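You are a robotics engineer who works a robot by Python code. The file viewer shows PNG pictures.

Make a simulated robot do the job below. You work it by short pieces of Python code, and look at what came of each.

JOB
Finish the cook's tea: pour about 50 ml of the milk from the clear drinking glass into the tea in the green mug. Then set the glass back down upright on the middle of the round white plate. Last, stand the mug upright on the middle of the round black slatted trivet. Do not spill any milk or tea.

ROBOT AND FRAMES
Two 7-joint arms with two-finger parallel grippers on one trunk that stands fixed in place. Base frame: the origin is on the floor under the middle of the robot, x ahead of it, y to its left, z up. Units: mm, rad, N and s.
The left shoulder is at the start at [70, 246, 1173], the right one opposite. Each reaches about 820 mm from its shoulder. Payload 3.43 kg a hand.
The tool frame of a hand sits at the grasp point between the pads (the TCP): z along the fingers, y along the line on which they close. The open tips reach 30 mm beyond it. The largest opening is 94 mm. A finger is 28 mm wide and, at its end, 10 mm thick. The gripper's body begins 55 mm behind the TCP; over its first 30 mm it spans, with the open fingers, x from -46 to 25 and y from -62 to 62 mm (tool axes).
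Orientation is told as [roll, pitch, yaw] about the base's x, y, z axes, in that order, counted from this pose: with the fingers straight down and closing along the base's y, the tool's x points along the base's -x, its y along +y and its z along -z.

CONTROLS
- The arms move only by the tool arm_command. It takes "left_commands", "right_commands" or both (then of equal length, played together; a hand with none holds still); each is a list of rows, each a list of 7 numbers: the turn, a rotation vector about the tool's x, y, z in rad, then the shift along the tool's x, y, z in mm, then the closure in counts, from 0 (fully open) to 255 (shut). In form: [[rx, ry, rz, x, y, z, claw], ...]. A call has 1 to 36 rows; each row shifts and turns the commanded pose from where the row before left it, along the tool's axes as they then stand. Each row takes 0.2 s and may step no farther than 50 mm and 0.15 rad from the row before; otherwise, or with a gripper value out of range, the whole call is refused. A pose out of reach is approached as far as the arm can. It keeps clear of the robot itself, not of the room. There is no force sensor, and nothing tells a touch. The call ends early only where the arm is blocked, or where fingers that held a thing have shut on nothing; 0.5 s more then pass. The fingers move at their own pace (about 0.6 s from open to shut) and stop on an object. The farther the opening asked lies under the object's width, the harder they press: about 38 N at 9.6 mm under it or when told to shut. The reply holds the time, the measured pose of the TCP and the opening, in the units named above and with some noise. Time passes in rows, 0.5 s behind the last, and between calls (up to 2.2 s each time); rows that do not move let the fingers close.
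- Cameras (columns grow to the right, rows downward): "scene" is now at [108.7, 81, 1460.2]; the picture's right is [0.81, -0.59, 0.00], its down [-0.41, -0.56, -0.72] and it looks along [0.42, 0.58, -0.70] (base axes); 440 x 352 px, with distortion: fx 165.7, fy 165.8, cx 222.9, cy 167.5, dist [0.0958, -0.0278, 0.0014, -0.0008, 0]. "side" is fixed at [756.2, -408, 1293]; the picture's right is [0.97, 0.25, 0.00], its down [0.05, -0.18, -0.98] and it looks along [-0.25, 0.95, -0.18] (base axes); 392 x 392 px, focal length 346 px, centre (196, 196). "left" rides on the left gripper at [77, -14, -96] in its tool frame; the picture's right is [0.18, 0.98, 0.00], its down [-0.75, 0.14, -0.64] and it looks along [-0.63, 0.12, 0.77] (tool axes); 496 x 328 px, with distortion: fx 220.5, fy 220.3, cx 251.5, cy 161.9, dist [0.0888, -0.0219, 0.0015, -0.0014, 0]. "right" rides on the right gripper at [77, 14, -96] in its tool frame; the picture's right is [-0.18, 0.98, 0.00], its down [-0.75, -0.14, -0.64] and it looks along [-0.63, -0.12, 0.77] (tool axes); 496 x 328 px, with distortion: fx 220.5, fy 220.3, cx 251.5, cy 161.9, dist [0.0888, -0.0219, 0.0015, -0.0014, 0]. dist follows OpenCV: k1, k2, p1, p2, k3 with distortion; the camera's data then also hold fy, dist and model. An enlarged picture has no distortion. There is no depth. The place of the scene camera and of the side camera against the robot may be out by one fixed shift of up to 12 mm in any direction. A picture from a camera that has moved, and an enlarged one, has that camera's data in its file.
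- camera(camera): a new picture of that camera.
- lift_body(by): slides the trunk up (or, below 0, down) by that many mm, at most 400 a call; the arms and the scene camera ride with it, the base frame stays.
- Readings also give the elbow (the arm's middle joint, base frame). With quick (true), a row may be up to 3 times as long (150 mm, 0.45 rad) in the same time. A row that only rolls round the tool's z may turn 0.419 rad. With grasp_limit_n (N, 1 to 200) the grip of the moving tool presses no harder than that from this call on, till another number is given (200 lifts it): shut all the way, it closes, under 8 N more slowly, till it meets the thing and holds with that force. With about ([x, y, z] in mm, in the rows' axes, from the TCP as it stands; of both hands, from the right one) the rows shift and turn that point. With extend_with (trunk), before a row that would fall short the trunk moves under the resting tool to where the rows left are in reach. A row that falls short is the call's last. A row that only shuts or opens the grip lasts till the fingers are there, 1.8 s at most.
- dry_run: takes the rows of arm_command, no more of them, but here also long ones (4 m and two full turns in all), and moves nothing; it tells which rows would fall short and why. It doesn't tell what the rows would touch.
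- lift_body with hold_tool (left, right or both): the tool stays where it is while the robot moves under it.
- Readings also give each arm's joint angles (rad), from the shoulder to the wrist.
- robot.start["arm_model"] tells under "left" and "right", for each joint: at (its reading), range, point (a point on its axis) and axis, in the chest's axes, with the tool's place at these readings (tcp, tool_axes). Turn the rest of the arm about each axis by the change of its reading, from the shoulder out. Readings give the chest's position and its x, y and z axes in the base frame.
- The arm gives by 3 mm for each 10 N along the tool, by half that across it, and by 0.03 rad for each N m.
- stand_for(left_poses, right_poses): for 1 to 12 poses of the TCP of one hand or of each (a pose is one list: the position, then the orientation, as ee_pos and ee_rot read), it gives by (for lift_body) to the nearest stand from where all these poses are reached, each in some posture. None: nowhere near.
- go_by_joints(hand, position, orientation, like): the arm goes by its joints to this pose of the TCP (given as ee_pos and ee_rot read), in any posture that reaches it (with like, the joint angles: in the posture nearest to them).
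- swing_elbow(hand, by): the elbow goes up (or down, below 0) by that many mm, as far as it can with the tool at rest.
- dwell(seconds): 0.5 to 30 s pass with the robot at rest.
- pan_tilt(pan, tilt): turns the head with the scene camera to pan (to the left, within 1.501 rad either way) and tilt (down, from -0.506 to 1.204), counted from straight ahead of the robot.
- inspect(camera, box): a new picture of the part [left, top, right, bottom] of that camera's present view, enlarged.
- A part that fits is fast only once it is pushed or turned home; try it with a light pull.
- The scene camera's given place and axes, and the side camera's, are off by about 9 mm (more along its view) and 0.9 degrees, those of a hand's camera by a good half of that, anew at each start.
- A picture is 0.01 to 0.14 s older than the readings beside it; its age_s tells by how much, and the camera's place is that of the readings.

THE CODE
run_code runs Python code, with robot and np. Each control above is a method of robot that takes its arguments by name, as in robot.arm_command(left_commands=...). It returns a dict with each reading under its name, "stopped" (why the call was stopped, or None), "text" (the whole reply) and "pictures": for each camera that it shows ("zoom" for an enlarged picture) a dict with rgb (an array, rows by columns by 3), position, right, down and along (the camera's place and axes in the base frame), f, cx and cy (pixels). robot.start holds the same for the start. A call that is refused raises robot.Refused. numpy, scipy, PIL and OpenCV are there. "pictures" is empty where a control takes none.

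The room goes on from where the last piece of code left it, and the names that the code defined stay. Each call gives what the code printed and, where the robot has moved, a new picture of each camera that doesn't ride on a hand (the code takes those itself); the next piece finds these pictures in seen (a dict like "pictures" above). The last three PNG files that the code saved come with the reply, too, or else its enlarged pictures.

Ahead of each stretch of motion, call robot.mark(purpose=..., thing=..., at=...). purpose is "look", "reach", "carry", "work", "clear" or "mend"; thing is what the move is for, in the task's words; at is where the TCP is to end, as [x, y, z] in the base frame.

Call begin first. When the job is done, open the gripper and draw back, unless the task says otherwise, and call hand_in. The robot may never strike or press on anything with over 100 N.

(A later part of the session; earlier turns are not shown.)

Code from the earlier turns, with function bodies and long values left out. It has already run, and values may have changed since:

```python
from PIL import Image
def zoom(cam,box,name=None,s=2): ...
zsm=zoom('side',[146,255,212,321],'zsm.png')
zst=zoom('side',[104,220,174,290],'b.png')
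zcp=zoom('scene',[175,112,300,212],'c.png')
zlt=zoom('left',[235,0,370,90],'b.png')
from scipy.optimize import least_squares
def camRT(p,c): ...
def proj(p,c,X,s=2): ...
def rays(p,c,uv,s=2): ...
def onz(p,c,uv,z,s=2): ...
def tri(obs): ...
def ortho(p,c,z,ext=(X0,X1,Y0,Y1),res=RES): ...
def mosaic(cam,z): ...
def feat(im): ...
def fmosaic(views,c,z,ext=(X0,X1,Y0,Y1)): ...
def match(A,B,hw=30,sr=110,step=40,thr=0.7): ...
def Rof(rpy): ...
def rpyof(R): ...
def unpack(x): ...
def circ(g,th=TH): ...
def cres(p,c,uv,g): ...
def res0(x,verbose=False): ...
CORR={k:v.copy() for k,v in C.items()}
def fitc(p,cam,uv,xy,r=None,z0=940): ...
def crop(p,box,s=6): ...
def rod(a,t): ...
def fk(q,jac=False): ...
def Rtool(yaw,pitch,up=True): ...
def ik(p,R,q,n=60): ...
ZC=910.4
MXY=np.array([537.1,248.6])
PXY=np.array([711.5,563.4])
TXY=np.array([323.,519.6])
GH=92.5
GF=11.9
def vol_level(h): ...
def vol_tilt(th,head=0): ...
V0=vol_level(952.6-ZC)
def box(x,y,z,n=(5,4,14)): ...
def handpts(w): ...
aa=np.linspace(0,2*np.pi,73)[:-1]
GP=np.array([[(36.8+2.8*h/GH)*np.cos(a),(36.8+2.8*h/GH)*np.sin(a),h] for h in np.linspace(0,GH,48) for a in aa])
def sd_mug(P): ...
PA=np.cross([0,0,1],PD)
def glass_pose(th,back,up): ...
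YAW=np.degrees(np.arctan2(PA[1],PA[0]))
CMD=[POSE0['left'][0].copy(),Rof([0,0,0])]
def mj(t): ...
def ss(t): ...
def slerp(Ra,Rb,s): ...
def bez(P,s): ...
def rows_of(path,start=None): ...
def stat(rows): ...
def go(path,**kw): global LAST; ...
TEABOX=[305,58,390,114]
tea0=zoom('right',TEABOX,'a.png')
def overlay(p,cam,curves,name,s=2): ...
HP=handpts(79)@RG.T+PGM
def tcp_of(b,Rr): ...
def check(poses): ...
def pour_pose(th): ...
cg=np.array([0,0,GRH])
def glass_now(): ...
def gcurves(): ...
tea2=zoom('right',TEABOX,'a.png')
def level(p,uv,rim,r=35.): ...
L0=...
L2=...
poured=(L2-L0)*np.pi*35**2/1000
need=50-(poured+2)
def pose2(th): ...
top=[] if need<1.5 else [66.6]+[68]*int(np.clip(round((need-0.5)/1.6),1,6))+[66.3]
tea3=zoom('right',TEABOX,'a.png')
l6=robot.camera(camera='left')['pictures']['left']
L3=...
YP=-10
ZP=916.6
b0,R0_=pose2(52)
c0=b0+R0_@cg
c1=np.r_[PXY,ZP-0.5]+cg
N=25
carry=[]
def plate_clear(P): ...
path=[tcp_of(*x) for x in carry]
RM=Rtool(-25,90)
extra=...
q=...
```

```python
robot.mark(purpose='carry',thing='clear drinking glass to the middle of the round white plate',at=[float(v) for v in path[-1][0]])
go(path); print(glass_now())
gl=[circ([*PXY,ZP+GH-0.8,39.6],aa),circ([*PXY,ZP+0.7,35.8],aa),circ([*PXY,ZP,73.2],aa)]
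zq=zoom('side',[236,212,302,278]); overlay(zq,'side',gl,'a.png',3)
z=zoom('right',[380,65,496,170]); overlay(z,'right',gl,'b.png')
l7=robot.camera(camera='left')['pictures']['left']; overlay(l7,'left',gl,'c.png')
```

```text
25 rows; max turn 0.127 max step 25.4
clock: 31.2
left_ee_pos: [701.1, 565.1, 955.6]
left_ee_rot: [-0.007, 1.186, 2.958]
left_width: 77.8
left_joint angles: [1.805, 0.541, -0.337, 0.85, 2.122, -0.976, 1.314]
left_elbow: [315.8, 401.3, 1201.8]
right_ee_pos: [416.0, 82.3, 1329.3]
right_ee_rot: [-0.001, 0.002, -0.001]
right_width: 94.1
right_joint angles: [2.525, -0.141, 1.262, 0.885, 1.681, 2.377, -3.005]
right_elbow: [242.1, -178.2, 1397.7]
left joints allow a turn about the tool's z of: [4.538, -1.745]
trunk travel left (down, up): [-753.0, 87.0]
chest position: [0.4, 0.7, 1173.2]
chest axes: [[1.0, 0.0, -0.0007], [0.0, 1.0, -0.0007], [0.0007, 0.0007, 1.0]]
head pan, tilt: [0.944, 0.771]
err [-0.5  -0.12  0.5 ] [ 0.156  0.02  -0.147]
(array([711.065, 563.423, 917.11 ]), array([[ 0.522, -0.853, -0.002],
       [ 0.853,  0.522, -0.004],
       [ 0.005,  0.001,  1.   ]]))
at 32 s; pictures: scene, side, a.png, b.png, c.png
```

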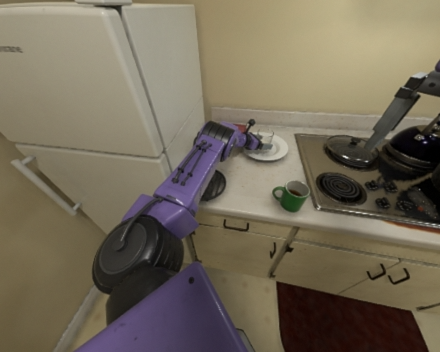

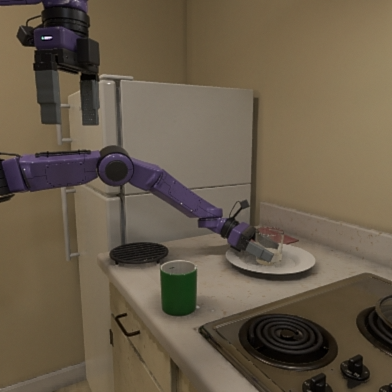

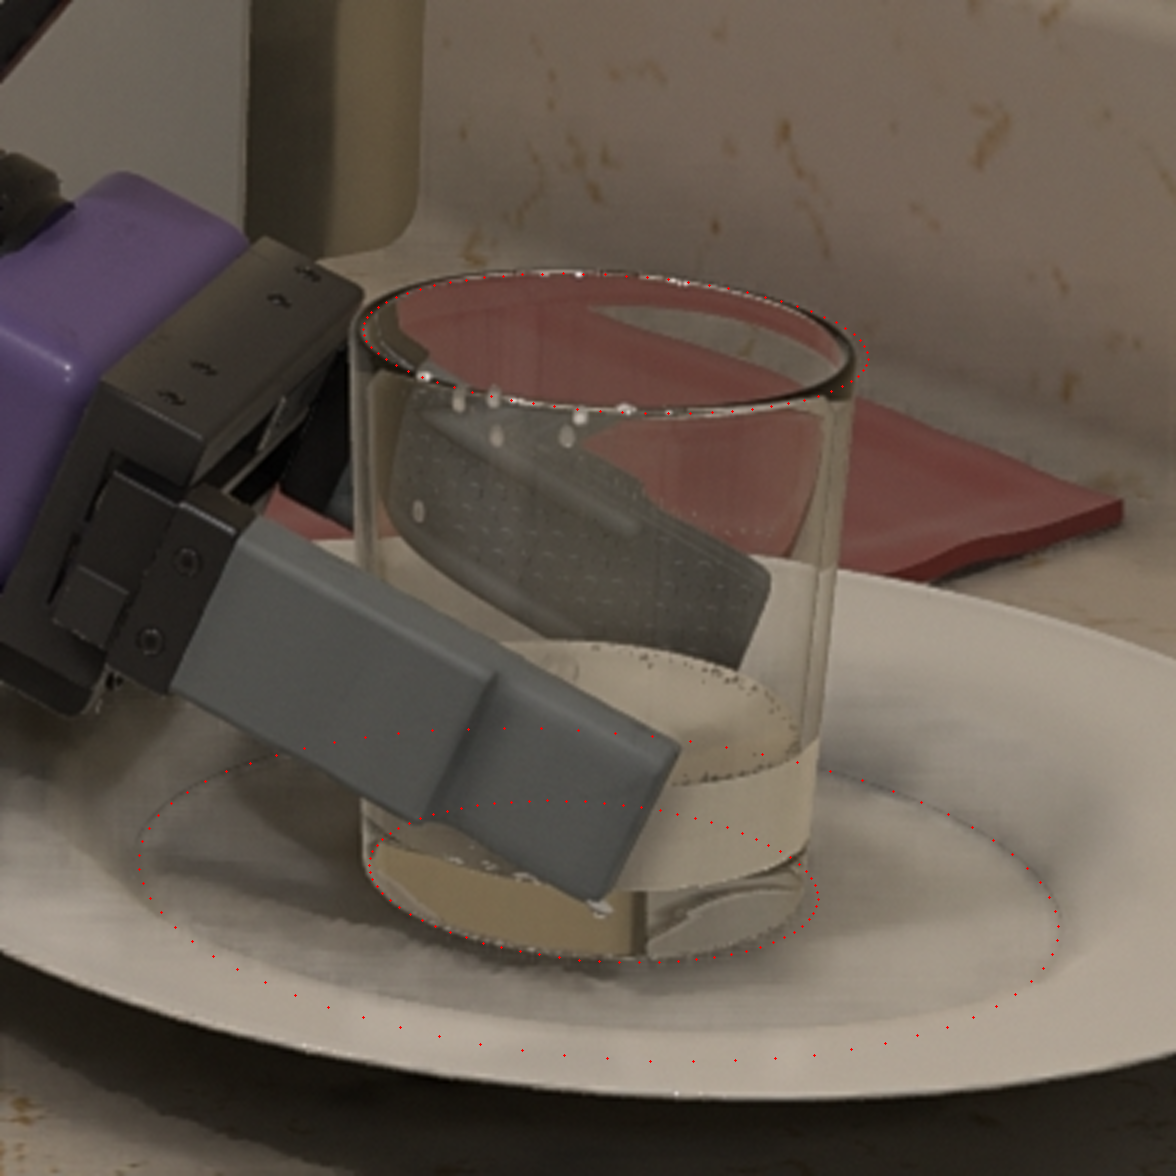

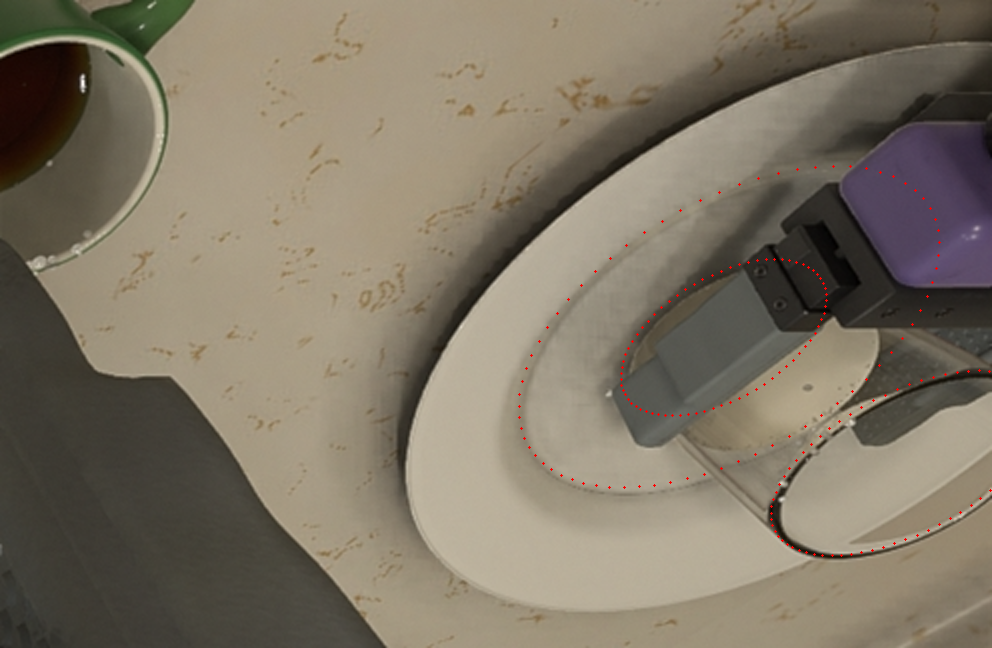

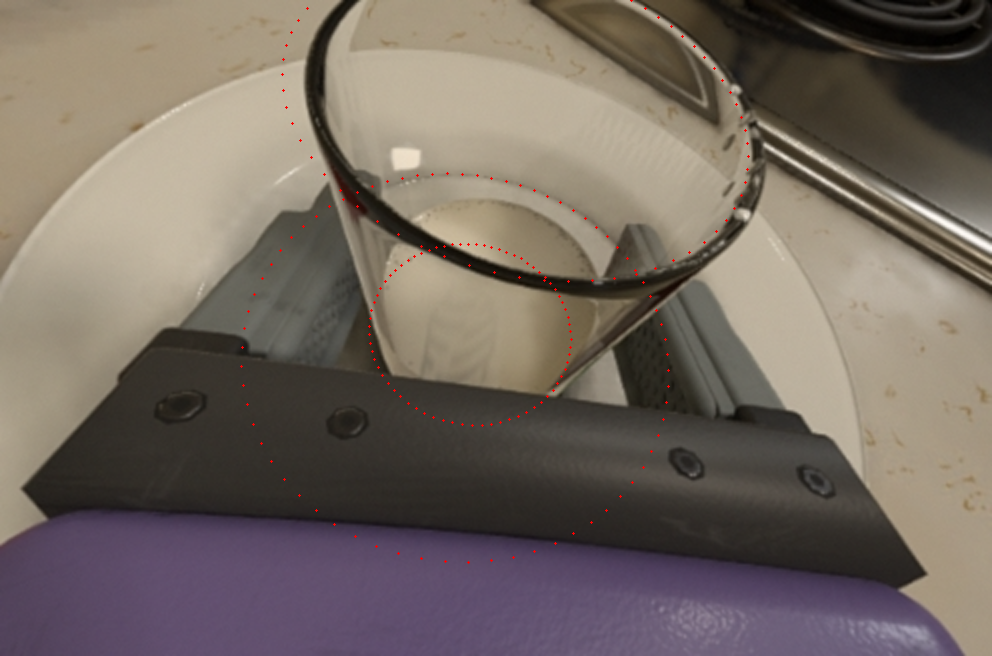

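```python
def sd_cyl(P,xy,r,top):
    a=np.linalg.norm(P[:,:2]-xy,axis=1)-r; b=P[:,2]-top
    return np.hypot(np.maximum(a,0),np.maximum(b,0))+np.minimum(np.maximum(a,b),0)
RM=Rtool(-46,90); PM0=np.r_[MXY,1062]
p0,Ra=CMD[0].copy(),CMD[1].copy(); N=22
path=[(p0,Ra,0)]
for k in range(1,N+1):
    t=k/N; s=ss(t)
    path.append((bez([p0,p0-Ra[:,2]*75,p0-Ra[:,2]*165,PM0+[0,25,45],PM0],s),slerp(Ra,RM,ss((t-0.2)/0.76)),0))
stat(rows_of(path)); H94=handpts(94); q=np.array(LAST['left_joint angles'])
for p,R,c in path:
    h=H94@R.T+p; q,e,P=ik(p,R,q)
    print(p.round(),'glass %.1f plate %.1f mug %.1f'%(sd_cyl(h,PXY,39.6,ZP+GH).min(),plate_clear(h),sd_mug(h).min()),q.round(2),P[3].round(),P[5].round())
print(robot.dry_run(left_commands=rows_of(path+[(np.r_[MXY,985],RM,0)]))['text'])
```

```text
23 rows; max turn 0.119 max step 39.5
[702. 565. 955.] glass 7.3 plate 2.2 mug 231.5 [ 1.79  0.54 -0.33  0.84  2.12 -0.98  1.32] [ 313.  404. 1199.] [ 528.  596. 1026.]
[700. 566. 956.] glass 7.3 plate 2.7 mug 231.2 [ 1.8   0.55 -0.33  0.85  2.12 -0.98  1.32] [ 312.  405. 1201.] [ 526.  596. 1027.]
[695. 566. 958.] glass 7.3 plate 4.1 mug 230.1 [ 1.83  0.55 -0.34  0.88  2.13 -0.99  1.3 ] [ 311.  406. 1207.] [ 522.  597. 1029.]
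[688. 568. 961.] glass 7.3 plate 6.5 mug 228.6 [ 1.87  0.55 -0.35  0.94  2.13 -1.    1.27] [ 308.  407. 1216.] [ 514.  598. 1032.]
[677. 569. 965.] glass 6.7 plate 9.6 mug 226.5 [ 1.92  0.56 -0.37  1.01  2.13 -1.01  1.24] [ 304.  409. 1228.] [ 504.  599. 1036.]
[665. 569. 971.] glass 6.9 plate 14.5 mug 223.7 [ 1.98  0.56 -0.39  1.08  2.13 -1.03  1.21] [ 299.  411. 1243.] [ 492.  600. 1043.]
[651. 567. 978.] glass 8.5 plate 31.6 mug 220.3 [ 2.05  0.55 -0.44  1.17  2.11 -1.04  1.2 ] [ 295.  409. 1260.] [ 480.  599. 1054.]
[635. 562. 986.] glass 11.3 plate 29.1 mug 214.3 [ 2.13  0.52 -0.5   1.26  2.07 -1.04  1.2 ] [ 290.  403. 1279.] [ 468.  596. 1070.]
[620. 553. 995.] glass 15.8 plate 33.7 mug 203.6 [ 2.2   0.47 -0.56  1.35  2.02 -1.05  1.21] [ 287.  391. 1301.] [ 459.  588. 1090.]
[ 604.  537. 1006.] glass 23.3 plate 46.5 mug 186.8 [ 2.27  0.39 -0.62  1.45  1.95 -1.05  1.24] [ 285.  372. 1323.] [ 452.  574. 1113.]
[ 590.  514. 1018.] glass 33.8 plate 61.6 mug 163.4 [ 2.33  0.29 -0.67  1.55  1.88 -1.04  1.28] [ 283.  345. 1344.] [ 448.  553. 1138.]
[ 577.  486. 1030.] glass 54.1 plate 70.5 mug 134.1 [ 2.38  0.16 -0.7   1.64  1.8  -1.04  1.34] [ 281.  312. 1362.] [ 448.  525. 1164.]
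[ 565.  452. 1042.] glass 82.4 plate 85.2 mug 102.2 [ 2.43  0.03 -0.71  1.72  1.71 -1.05  1.43] [ 277.  273. 1376.] [ 452.  490. 1189.]
[ 556.  415. 1053.] glass 115.7 plate 104.1 mug 70.1 [ 2.46 -0.11 -0.7   1.77  1.62 -1.07  1.55] [ 270.  232. 1383.] [ 459.  450. 1212.]
[ 549.  377. 1062.] glass 149.8 plate 113.1 mug 41.3 [ 2.48 -0.25 -0.68  1.8   1.53 -1.11  1.68] [ 263.  194. 1384.] [ 470.  409. 1231.]
[ 544.  342. 1068.] glass 181.0 plate 120.4 mug 29.2 [ 2.5  -0.36 -0.66  1.8   1.45 -1.17  1.81] [ 255.  162. 1381.] [ 482.  369. 1246.]
[ 541.  311. 1072.] glass 208.3 plate 125.5 mug 29.5 [ 2.57 -0.35 -0.53  1.77  1.23 -1.13  1.97] [ 241.  161. 1392.] [ 495.  332. 1255.]
[ 539.  287. 1073.] glass 230.0 plate 128.2 mug 32.1 [ 2.6  -0.34 -0.43  1.74  1.07 -1.15  2.11] [ 235.  161. 1396.] [ 508.  302. 1260.]
[ 538.  269. 1072.] glass 245.5 plate 128.5 mug 32.7 [ 2.58 -0.38 -0.42  1.69  1.04 -1.22  2.19] [ 237.  149. 1390.] [ 519.  278. 1261.]
[ 537.  258. 1069.] glass 255.1 plate 127.2 mug 31.5 [ 2.57 -0.38 -0.38  1.66  0.98 -1.26  2.26] [ 240.  148. 1387.] [ 528.  262. 1259.]
[ 537.  252. 1066.] glass 260.0 plate 124.9 mug 29.4 [ 2.55 -0.4  -0.37  1.63  0.97 -1.29  2.29] [ 243.  144. 1383.] [ 534.  253. 1256.]
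[ 537.  249. 1063.] glass 261.7 plate 122.6 mug 27.4 [ 2.55 -0.4  -0.36  1.62  0.96 -1.3   2.3 ] [ 245.  144. 1381.] [ 537.  249. 1253.]
[ 537.  249. 1062.] glass 262.0 plate 121.6 mug 26.5 [ 2.54 -0.4  -0.36  1.62  0.96 -1.3   2.3 ] [ 245.  144. 1381.] [ 537.  249. 1252.]
every row is in reach
at 35 s; pictures: scene, side
```

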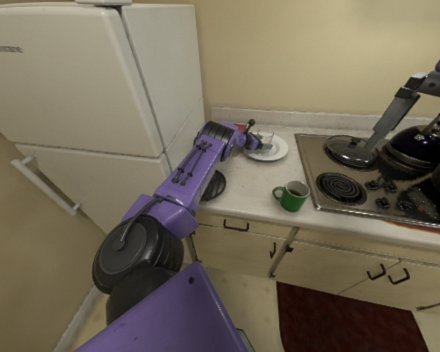

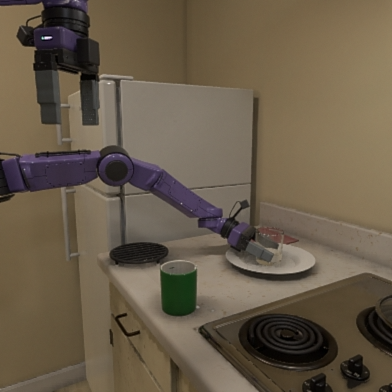

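```python
def mugpath(RM,PM0):
    path=[(p0,Ra,0)]
    for k in range(1,N+1):
        t=k/N; s=ss(t)
        path.append((bez([p0,p0-Ra[:,2]*75,p0-Ra[:,2]*165,PM0+[0,25,0]-RM[:,2]*45,PM0],s),slerp(Ra,RM,ss((t-0.2)/0.76)),0))
    return path
for yw,pt in ((-46,90),(-65,90),(-80,90),(-46,75),(-46,65),(-35,60)):
    R_=Rtool(yw,pt); q=np.array(LAST['left_joint angles']); pg=np.r_[MXY,983]
    for p,R,c in mugpath(R_,pg-R_[:,2]*77): q,e,P=ik(p,R,q)
    print(yw,pt,q.round(2),P[3].round(),P[5].round(),end=' | ')
    q,e,P=ik(pg,R_,q); print(P[3].round(),end=' | ')
    for s in np.linspace(0,1,10): q,e,P=ik(pg+(np.r_[TXY,1003]-pg)*s,rod([0,0,1],s*0.8)@R_,q)
    print(q.round(2),P[3].round(),P[5].round())
```

```text
-46 90 [ 2.54 -0.4  -0.36  1.62  0.96 -1.29  2.3 ] [ 246.  144. 1381.] [ 537.  249. 1250.] | [ 274.  146. 1355.] | [ 2.55 -0.   -0.94  2.06  0.92 -0.96  2.05] [ 246.  270. 1403.] [ 323.  519. 1193.]
-65 90 [ 2.54 -0.4  -0.36  1.62  0.96 -1.29  1.97] [ 246.  144. 1380.] [ 537.  249. 1250.] | [ 274.  146. 1355.] | [ 2.55 -0.   -0.94  2.06  0.92 -0.96  1.72] [ 246.  269. 1403.] [ 323.  520. 1193.]
-80 90 [ 2.54 -0.4  -0.36  1.62  0.95 -1.29  1.71] [ 246.  144. 1381.] [ 537.  249. 1250.] | [ 274.  146. 1355.] | [ 2.55 -0.   -0.94  2.06  0.92 -0.96  1.46] [ 245.  270. 1404.] [ 323.  520. 1193.]
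-46 75 [ 2.61 -0.4  -0.44  1.84  1.28 -1.18  1.9 ] [ 232.  145. 1392.] [ 489.  298. 1241.] | [ 267.  147. 1362.] | [ 2.57 -0.01 -1.03  2.19  1.35 -0.94  1.61] [ 240.  269. 1407.] [ 274.  520. 1187.]
-46 65 [ 2.61 -0.38 -0.5   1.95  1.53 -1.19  1.65] [ 231.  152. 1396.] [ 459.  330. 1225.] | [ 268.  153. 1364.] | [ 2.55  0.01 -1.09  2.26  1.65 -1.03  1.36] [ 241.  276. 1406.] [ 243.  520. 1175.]
-35 60 [ 2.69 -0.37 -0.44  2.08  1.63 -1.04  1.62] [ 214.  152. 1407.] [ 428.  325. 1214.] | [ 259.  159. 1376.] | [ 2.61  0.01 -1.07  2.34  1.8  -0.92  1.32] [ 229.  274. 1415.] [ 230.  502. 1168.]
at 35 s; pictures: none, as the robot has not moved
```

```python
print({k:v for k,v in robot.dry_run(left_commands=rows_of(path)).items() if k!='pictures'})
PB=p0-Ra[:,2]*80+[0,0,12]
clear=[(p0,Ra,0)]+[(p0+(PB-p0)*ss(k/6),Ra,0) for k in range(1,7)]
q=np.array(LAST['left_joint angles'])
for p,R,c in clear: q,e,P=ik(p,R,q)
qb=q.copy(); print(qb,P[3])
for fr in (1.0,0.8,0.65):
    q=qb.copy(); N2=18; mg=mm=1e9
    for k in range(1,N2+1):
        t=k/N2; p=bez([PB,PB+[-30,-50,60],PM0+[0,25,30],PM0],ss(t)); R=slerp(Ra,RM,ss(t/fr)); q,e,P=ik(p,R,q); h=H94@R.T+p
        mg=min(mg,sd_cyl(h,PXY,39.6,ZP+GH).min()); mm=min(mm,sd_mug(h).min())
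    print(fr,q.round(2),P[3].round(),mg,mm)
qe,e,P=ik(PM0,RM,[2.62,0.2,0.15,1.62,0.1,-1.2,2.7]); print(qe,P[3])
for s in np.linspace(0,1,13):
    p,R,P=fk(qb+(qe-qb)*s); h=H94@R.T+p
    print(p.round(),'glass %.1f plate %.1f mug %.1f'%(sd_cyl(h,PXY,39.6,ZP+GH).min(),plate_clear(h),sd_mug(h).min()),P[3].round())
```

```text
{'stopped': None, 'text': 'every row is in reach', 'every row is in reach': ''}
[ 2.158  0.582 -0.485  1.264  2.113 -1.074  1.168] [ 279.317  416.913 1280.584]
1.0 [ 2.54 -0.4  -0.37  1.62  0.96 -1.3   2.3 ] [ 245.  143. 1381.] 19.79927213102233 26.49698096010185
0.8 [ 2.54 -0.4  -0.36  1.62  0.96 -1.3   2.3 ] [ 245.  143. 1381.] 17.64506371829028 26.49698096010185
0.65 [ 2.54 -0.4  -0.36  1.62  0.96 -1.3   2.3 ] [ 245.  143. 1381.] 15.078617184582413 26.49698096010185
[ 2.612  0.142  0.112  1.623  0.113 -1.185  2.803] [ 240.416  283.865 1405.394]
[629. 578. 997.] glass 29.8 plate 45.1 mug 225.6 [ 279.  417. 1281.]
[ 638.  526. 1001.] glass -12.9 plate 46.5 mug 185.6 [ 281.  407. 1292.]
[ 641.  476. 1005.] glass 11.1 plate 49.1 mug 146.9 [ 282.  397. 1303.]
[ 638.  430. 1010.] glass 48.6 plate 38.5 mug 104.5 [ 282.  387. 1315.]
[ 630.  388. 1015.] glass 85.5 plate 60.3 mug 66.1 [ 280.  376. 1326.]
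[ 619.  351. 1019.] glass 117.4 plate 61.6 mug 29.4 [ 278.  365. 1337.]
[ 605.  321. 1023.] glass 145.8 plate 63.6 mug 4.5 [ 276.  354. 1348.]
[ 590.  296. 1027.] glass 171.4 plate 66.8 mug 5.7 [ 272.  343. 1359.]
[ 575.  278. 1032.] glass 195.2 plate 71.6 mug 8.5 [ 267.  331. 1369.]
[ 561.  264. 1037.] glass 217.4 plate 78.9 mug 11.3 [ 262.  319. 1379.]
[ 550.  256. 1043.] glass 236.1 plate 89.2 mug 13.8 [ 255.  308. 1388.]
[ 542.  251. 1051.] glass 253.2 plate 103.3 mug 12.4 [ 248.  296. 1397.]
[ 537.  249. 1062.] glass 262.0 plate 121.6 mug 26.5 [ 240.  284. 1405.]
at 37 s; pictures: scene, side
```

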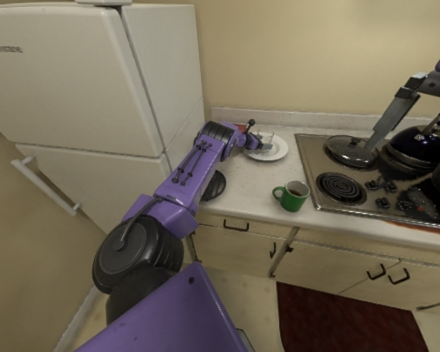

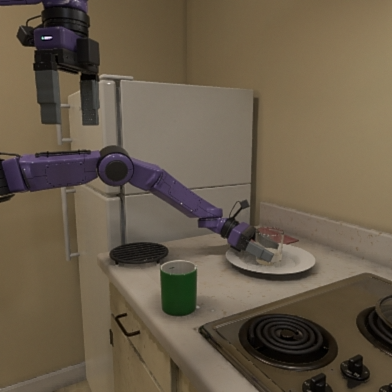

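```python
def curve(s):
    return bez([p0,p0-Ra[:,2]*75,p0-Ra[:,2]*175,PM0+[0,25,45],PM0],s),slerp(Ra,RM,np.clip((s-0.12)/0.85,0,1)**1.15),0
SC=0.38
clear=[(p0,Ra,0)]+[curve(SC*ss(k/7)) for k in range(1,8)]
cl=[round(float(sd_cyl(H94@R.T+p,PXY,39.6,ZP+GH).min()),1) for p,R,c in [curve(s) for s in np.linspace(0,0.6,25)]]; print(cl)
assert min(cl)>5.5
robot.mark(purpose='clear',thing='clear drinking glass',at=[float(v) for v in clear[-1][0]])
go(clear)
zq2=zoom('side',[236,212,302,278],'a.png',3)
z=zoom('side',[146,255,222,331]); overlay(z,'side',[circ([*MXY,1005,39.7],aa)],'b.png')
q=np.array([1.805,0.541,-0.337,0.85,2.122,-0.976,1.314])
for p,R,c in clear: q,e,P=ik(p,R,q)
print('model',q,P[3])
```

```text
[7.3, 7.3, 7.3, 7.0, 6.6, 6.9, 7.4, 8.2, 9.2, 10.6, 12.3, 14.3, 16.8, 19.7, 23.0, 25.9, 29.6, 34.5, 40.7, 48.1, 56.7, 66.3, 76.7, 88.0, 100.0]
8 rows; max turn 0.102 max step 26.3
clock: 40.2
left_ee_pos: [598.8, 532.2, 1010.5]
left_ee_rot: [-0.117, 0.885, 2.725]
left_width: 94.1
left_joint angles: [2.271, 0.325, -0.668, 1.454, 1.888, -1.072, 1.314]
left_elbow: [292.7, 352.9, 1328.4]
right_ee_pos: [416.2, 83.0, 1329.7]
right_ee_rot: [0.001, 0.002, -0.001]
right_width: 94.1
right_joint angles: [2.525, -0.14, 1.264, 0.887, 1.681, 2.375, -3.004]
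right_elbow: [242.1, -178.2, 1397.7]
left joints allow a turn about the tool's z of: [4.712, -1.571]
trunk travel left (down, up): [-753.0, 87.0]
chest position: [-0.1, 0.2, 1173.5]
chest axes: [[1.0, 0.0, -0.0002], [0.0, 1.0, -0.0003], [0.0002, 0.0003, 1.0]]
head pan, tilt: [0.944, 0.771]
err [ 1.042 -0.492  0.489] [ 0.029 -0.085  0.118]
model [ 2.278  0.337 -0.66   1.454  1.869 -1.06   1.309] [ 288.161  359.104 1328.438]
at 41 s; pictures: scene, side, a.png, b.png
```

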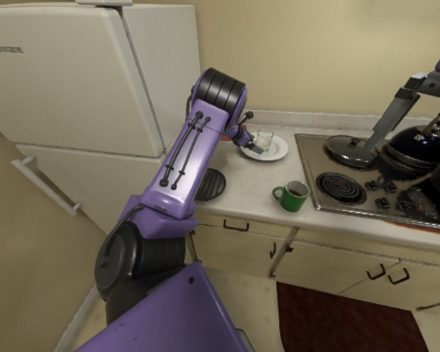

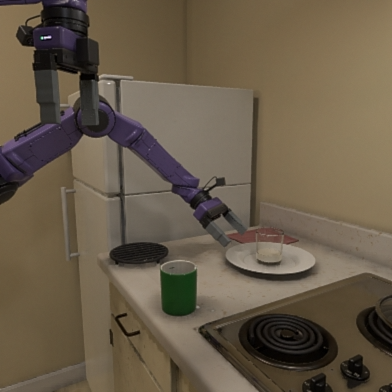

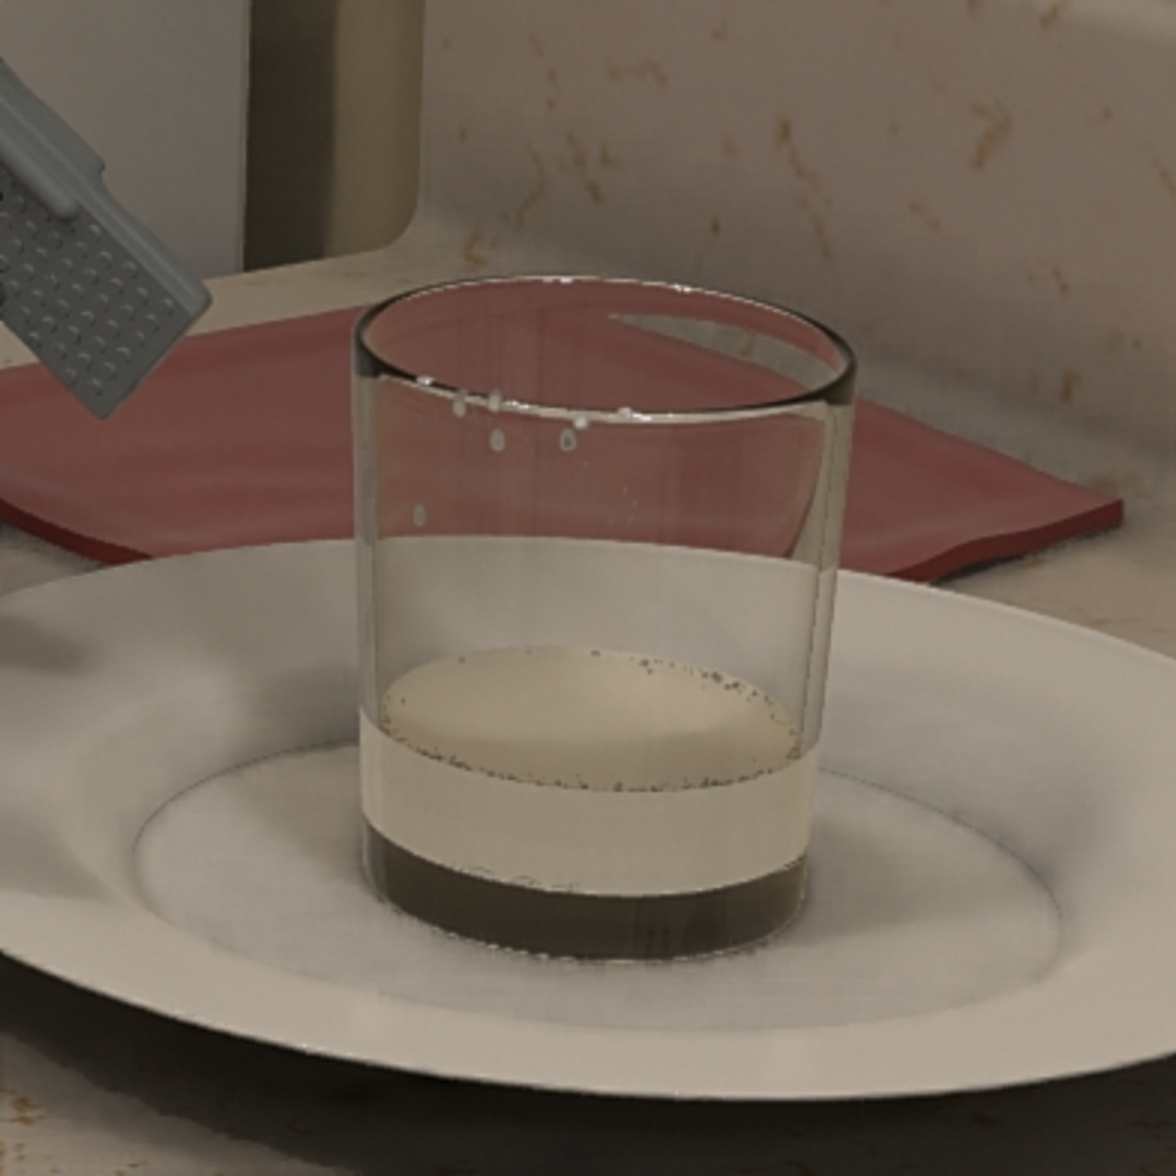

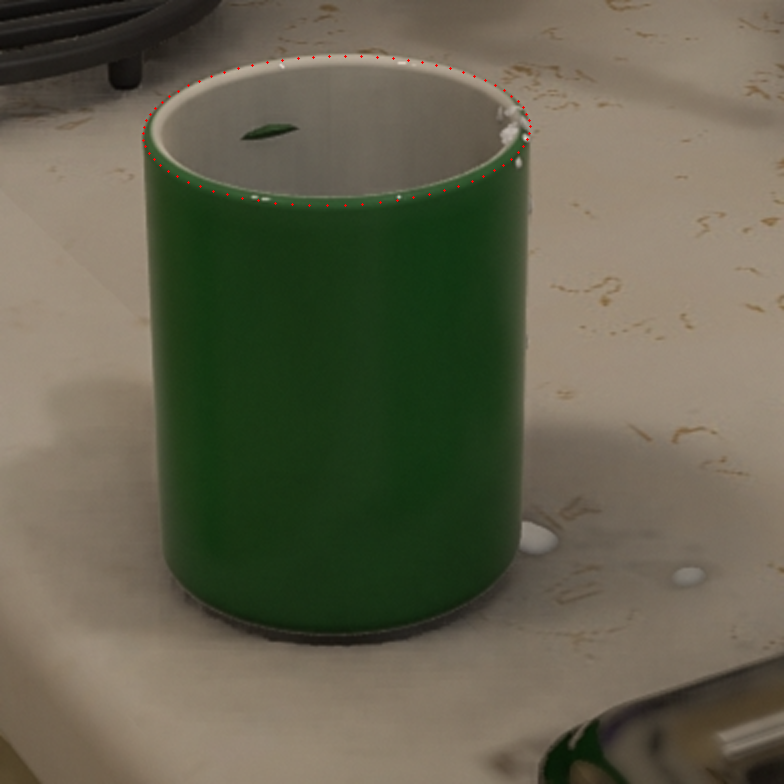

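```python
k=2/3
s=least_squares(lambda x:np.r_[cres(zq2,CORR['side'],np.array([(353,335),(858,368),(590,275),(660,416),(450,285),(760,302)])*k,np.r_[x[0],x[1],ZP+GH-0.8,39.6])],PXY); gxy=s.x; print('glass at',gxy,s.fun)
zt_=fitc(zq2,'side',np.array([(620,792),(700,790),(520,781)])*k,gxy,35.5)[0][0]; zb_=fitc(zq2,'side',np.array([(620,896),(700,893),(520,887)])*k,gxy,35)[0][0]
print('depth left',zt_-zb_,'poured',V0-vol_level(GF+zt_-zb_))
path=[curve(SC+(1-SC)*ss(k/15)) for k in range(1,16)]
print(min(sd_mug(H94@R.T+p).min() for p,R,c in path))
PMG=np.r_[MXY,981]
d=robot.dry_run(left_commands=rows_of(path+[(PMG,RM,0)]))['text']; print(d)
assert d=='every row is in reach'
robot.mark(purpose='reach',thing='green mug',at=[float(v) for v in PMG])
go(path)
mc=[circ([*MXY,1005,39.7],aa)]
l8=robot.camera(camera='left')['pictures']['left']; overlay(l8,'left',mc,'a.png')
def tips():
    p=np.array(LAST['left_ee_pos']);R=Rof(LAST['left_ee_rot']);w=LAST['left_width']/2+0.8
    return np.array([[sx*13.6,sy*w,30] for sx in(-1,1) for sy in(-1,1)])@R.T+p
zm=zoom('side',[130,200,230,300]); overlay(zm,'side',mc+[tips()],'b.png',3)
```

```text
glass at [710.086 561.454] [ 0.288  0.341  1.379 -0.495 -0.853 -0.847]
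depth left 17.436682205222723 poured 51.32769370665983
26.49698096010185
every row is in reach
15 rows; max turn 0.105 max step 37.4
clock: 47.8
left_ee_pos: [537.2, 248.2, 1062.2]
left_ee_rot: [-0.001, 0.001, 2.335]
left_width: 94.1
left_joint angles: [2.599, -0.229, -0.197, 1.625, 0.677, -1.211, 2.431]
left_elbow: [243.2, 186.4, 1397.6]
right_ee_pos: [416.2, 82.8, 1329.8]
right_ee_rot: [0.001, 0.002, -0.001]
right_width: 94.1
right_joint angles: [2.527, -0.143, 1.262, 0.883, 1.681, 2.379, -3.009]
right_elbow: [241.3, -178.2, 1394.4]
left joints allow a turn about the tool's z of: [6.283, -0.349]
trunk travel left (down, up): [-753.0, 87.0]
chest position: [-0.1, 0.0, 1172.7]
chest axes: [[1.0, 0.0, -0.0002], [0.0, 1.0, -0.0001], [0.0002, 0.0001, 1.0]]
head pan, tilt: [0.944, 0.771]
err [ 0.1 -0.4  0.2] [-0.002 -0.081 -0.214]
at 48 s; pictures: scene, side, a.png, b.png
```

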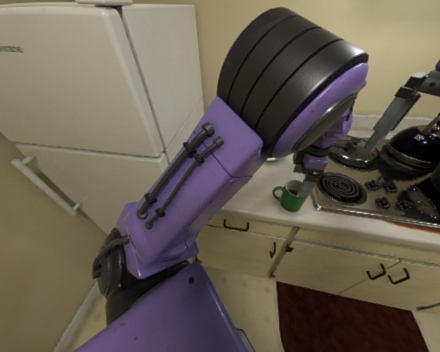

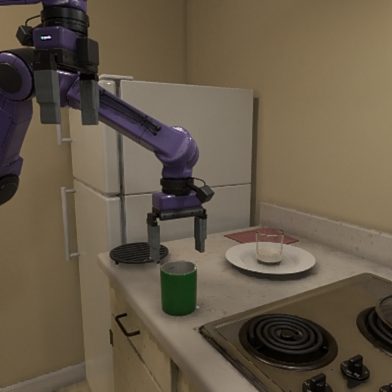

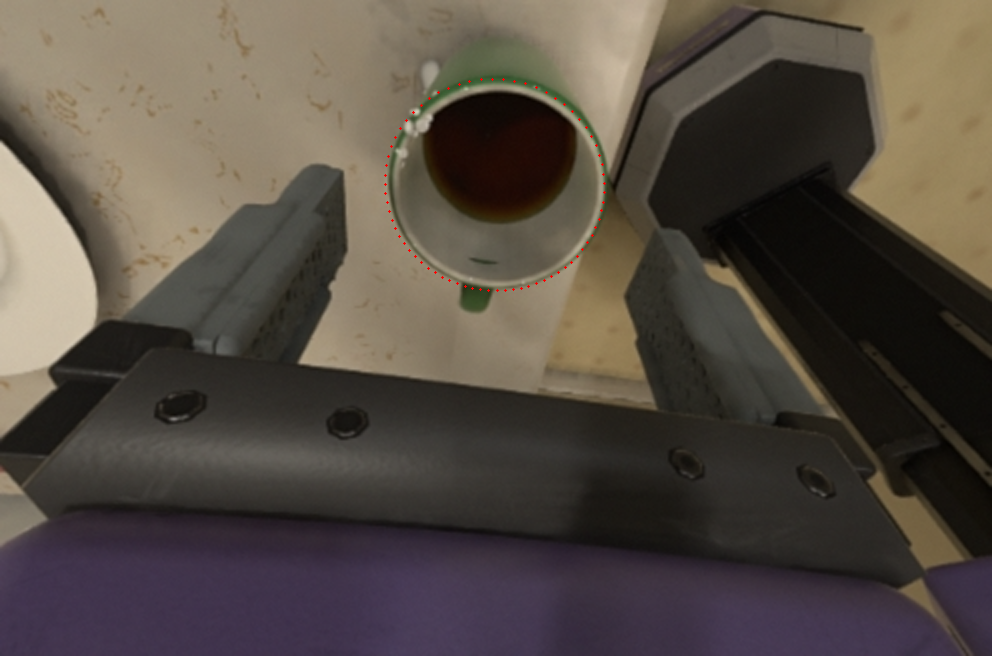

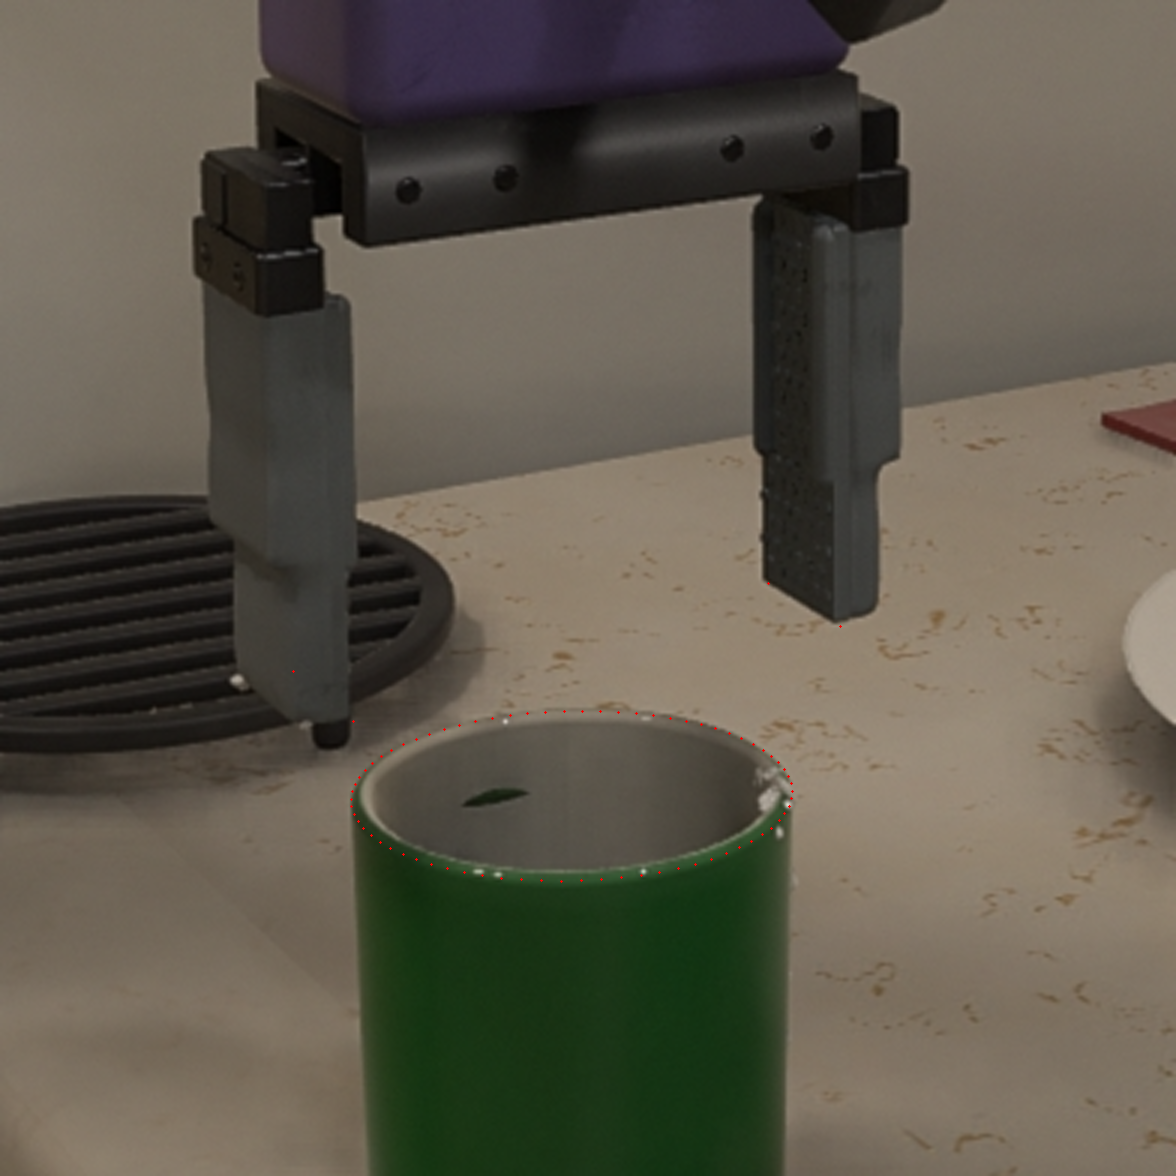

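```python
PMG=np.r_[MXY+[0.3,0.3],981]; p0=CMD[0].copy()
go([(p0+(PMG-p0)*ss(k/7),RM,0) for k in range(1,8)]+[(PMG,RM,255)],grasp_limit_n=30)
pmm=np.array(LAST['left_ee_pos'])
l9=robot.camera(camera='left')['pictures']['left']; overlay(l9,'left',mc,'a.png')
zm2=zoom('side',[130,225,230,325]); overlay(zm2,'side',mc+[tips()],'b.png',2)
inner=[(zst,'side',[(91,378),(694,342),(340,458),(200,445),(520,440),(630,403)]),(zlt,'left',[(420,316),(520,319),(600,293),(680,250),(320,276),(750,193)]),(zcp,'scene',[(80,510),(350,490)])]
s=least_squares(lambda x:np.concatenate([cres(p,CORR[c],uv,x) for p,c,uv in inner]),[323,519.6,928,80]); print(s.x,s.fun)
Image.fromarray(np.clip(zst['rgb'].astype(float)*2.6,0,255).astype('u1')).resize((1176,1176),Image.BICUBIC).save('c.png')
```

```text
8 rows; max turn 0.0 max step 17.2
clock: 53.2
left_ee_pos: [537.7, 248.7, 982.6]
left_ee_rot: [-0.001, -0.001, 2.335]
left_width: 81.3
left_joint angles: [2.45, -0.183, -0.155, 1.653, 0.583, -0.979, 2.374]
left_elbow: [275.7, 195.6, 1373.9]
right_ee_pos: [416.4, 82.8, 1329.7]
right_ee_rot: [0.001, 0.002, -0.001]
right_width: 94.1
right_joint angles: [2.525, -0.14, 1.264, 0.887, 1.681, 2.375, -3.005]
right_elbow: [242.1, -179.0, 1396.0]
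left joints allow a turn about the tool's z of: [6.283, -0.698]
trunk travel left (down, up): [-753.0, 87.0]
chest position: [0.1, 0.1, 1173.4]
chest axes: [[1.0, 0.0, -0.0003], [0.0, 1.0, -0.0001], [0.0003, 0.0001, 1.0]]
head pan, tilt: [0.944, 0.771]
err [ 0.3 -0.2  1.6] [ 0.081 -0.002 -0.214]
[322.756 520.145 927.948  81.173] [ 0.268  1.017  0.206  0.982  0.041 -1.502 -0.752  0.374 -2.649 -0.492  0.318  3.119 -2.646  0.925]
at 54 s; pictures: scene, side, a.png, b.png, c.png
```

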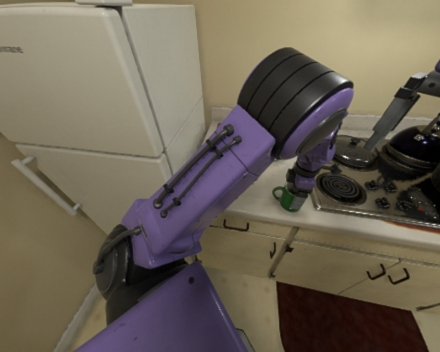

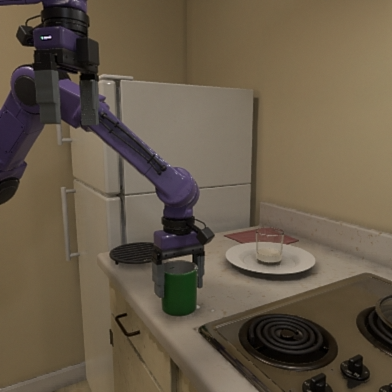

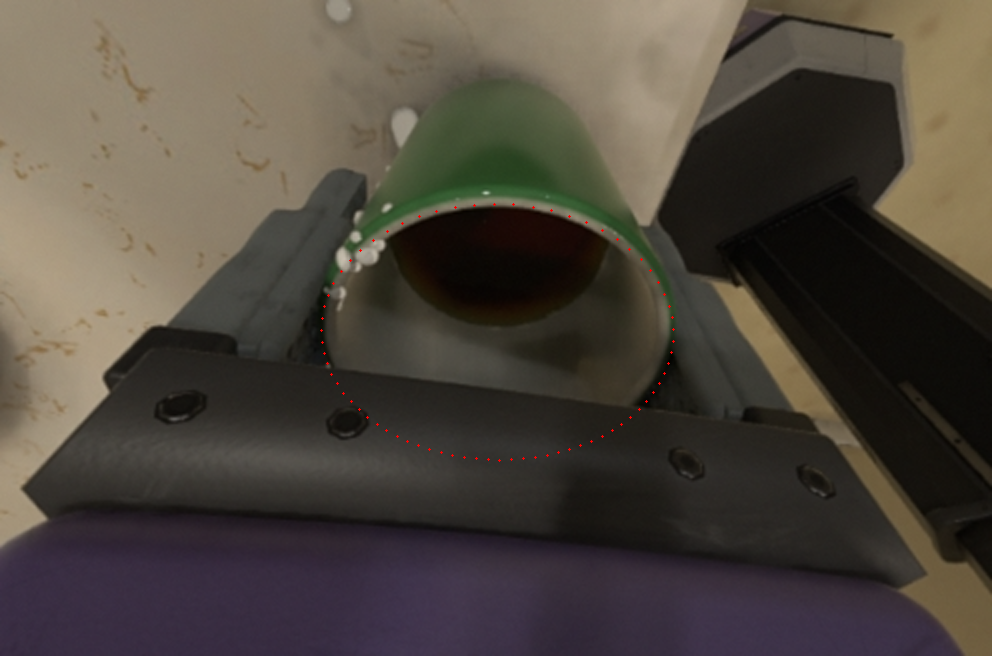

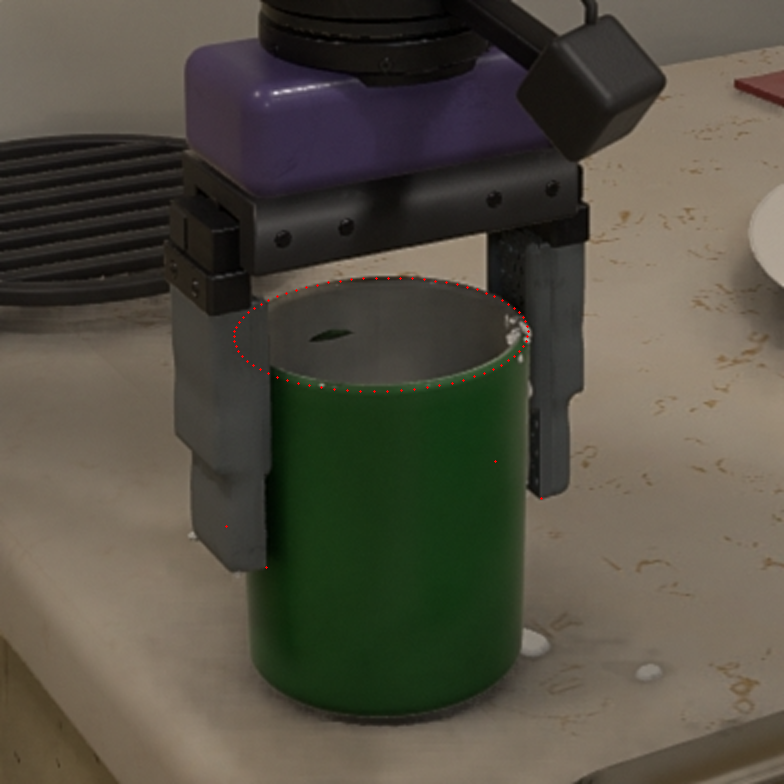

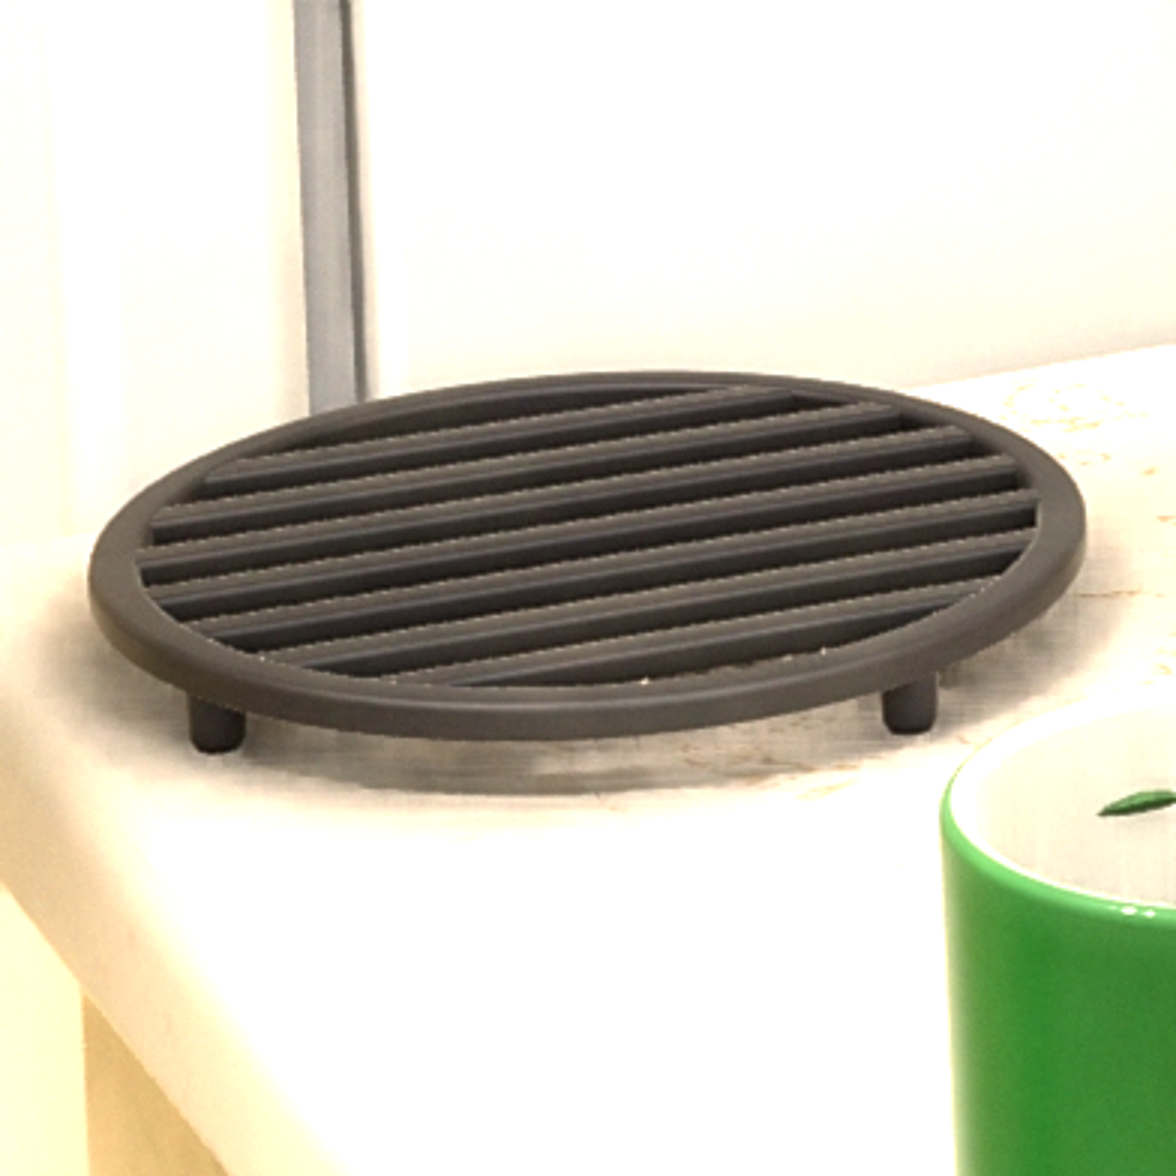

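```python
p0=CMD[0].copy(); PT1=np.r_[323.2,520.0,999.3]; N=23; path=[]
for k in range(1,N+1):
    t=k/N; s=ss((t-0.1)/0.72)
    z=p0[2]+56*ss(t/0.32)+(PT1[2]-p0[2]-56)*ss((t-0.6)/0.4)
    path.append((np.r_[p0[:2]+(PT1-p0)[:2]*s,z],rod([0,0,1],np.radians(45)*s)@RM,255))
q=np.array(LAST['left_joint angles'])
for p,R,c in path: q,e,P=ik(p,R,q)
print(q,P[3],P[5])
d=robot.dry_run(left_commands=rows_of(path))['text']; assert d=='every row is in reach',d
robot.mark(purpose='carry',thing='green mug to the middle of the round black slatted trivet',at=[float(v) for v in PT1])
go(path)
tc=[circ([*TXY,1005+17.9,39.7],aa),circ([*TXY,928.0,35.2],aa),circ([322.8,520.1,928,81.2],aa)]
zm3=zoom('side',[104,205,174,275]); overlay(zm3,'side',tc,'a.png',3)
l10=robot.camera(camera='left')['pictures']['left']; overlay(l10,'left',tc,'b.png')
```

```text
[ 2.74   0.164 -0.837  2.063  0.511 -0.826  2.28 ] [ 198.439  315.202 1424.388] [ 323.148  519.906 1189.303]
23 rows; max turn 0.071 max step 31.3
clock: 60.9
left_ee_pos: [323.5, 520.6, 1001.6]
left_ee_rot: [0.001, 0.001, 3.121]
left_width: 81.2
left_joint angles: [2.733, 0.155, -0.843, 2.063, 0.536, -0.833, 2.258]
left_elbow: [198.3, 314.2, 1425.4]
right_ee_pos: [416.5, 83.5, 1329.6]
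right_ee_rot: [-0.001, 0.002, -0.001]
right_width: 94.1
right_joint angles: [2.525, -0.14, 1.264, 0.887, 1.681, 2.375, -3.005]
right_elbow: [242.1, -179.0, 1396.0]
left joints allow a turn about the tool's z of: [5.585, -1.047]
trunk travel left (down, up): [-753.0, 87.0]
chest position: [0.1, 0.7, 1173.5]
chest axes: [[1.0, 0.0, -0.0004], [0.0, 1.0, -0.0007], [0.0004, 0.0007, 1.0]]
head pan, tilt: [0.944, 0.771]
err [0.3 0.6 2.3] [-0.058 -0.056 -0.18 ]
at 61 s; pictures: scene, side, a.png, b.png
```

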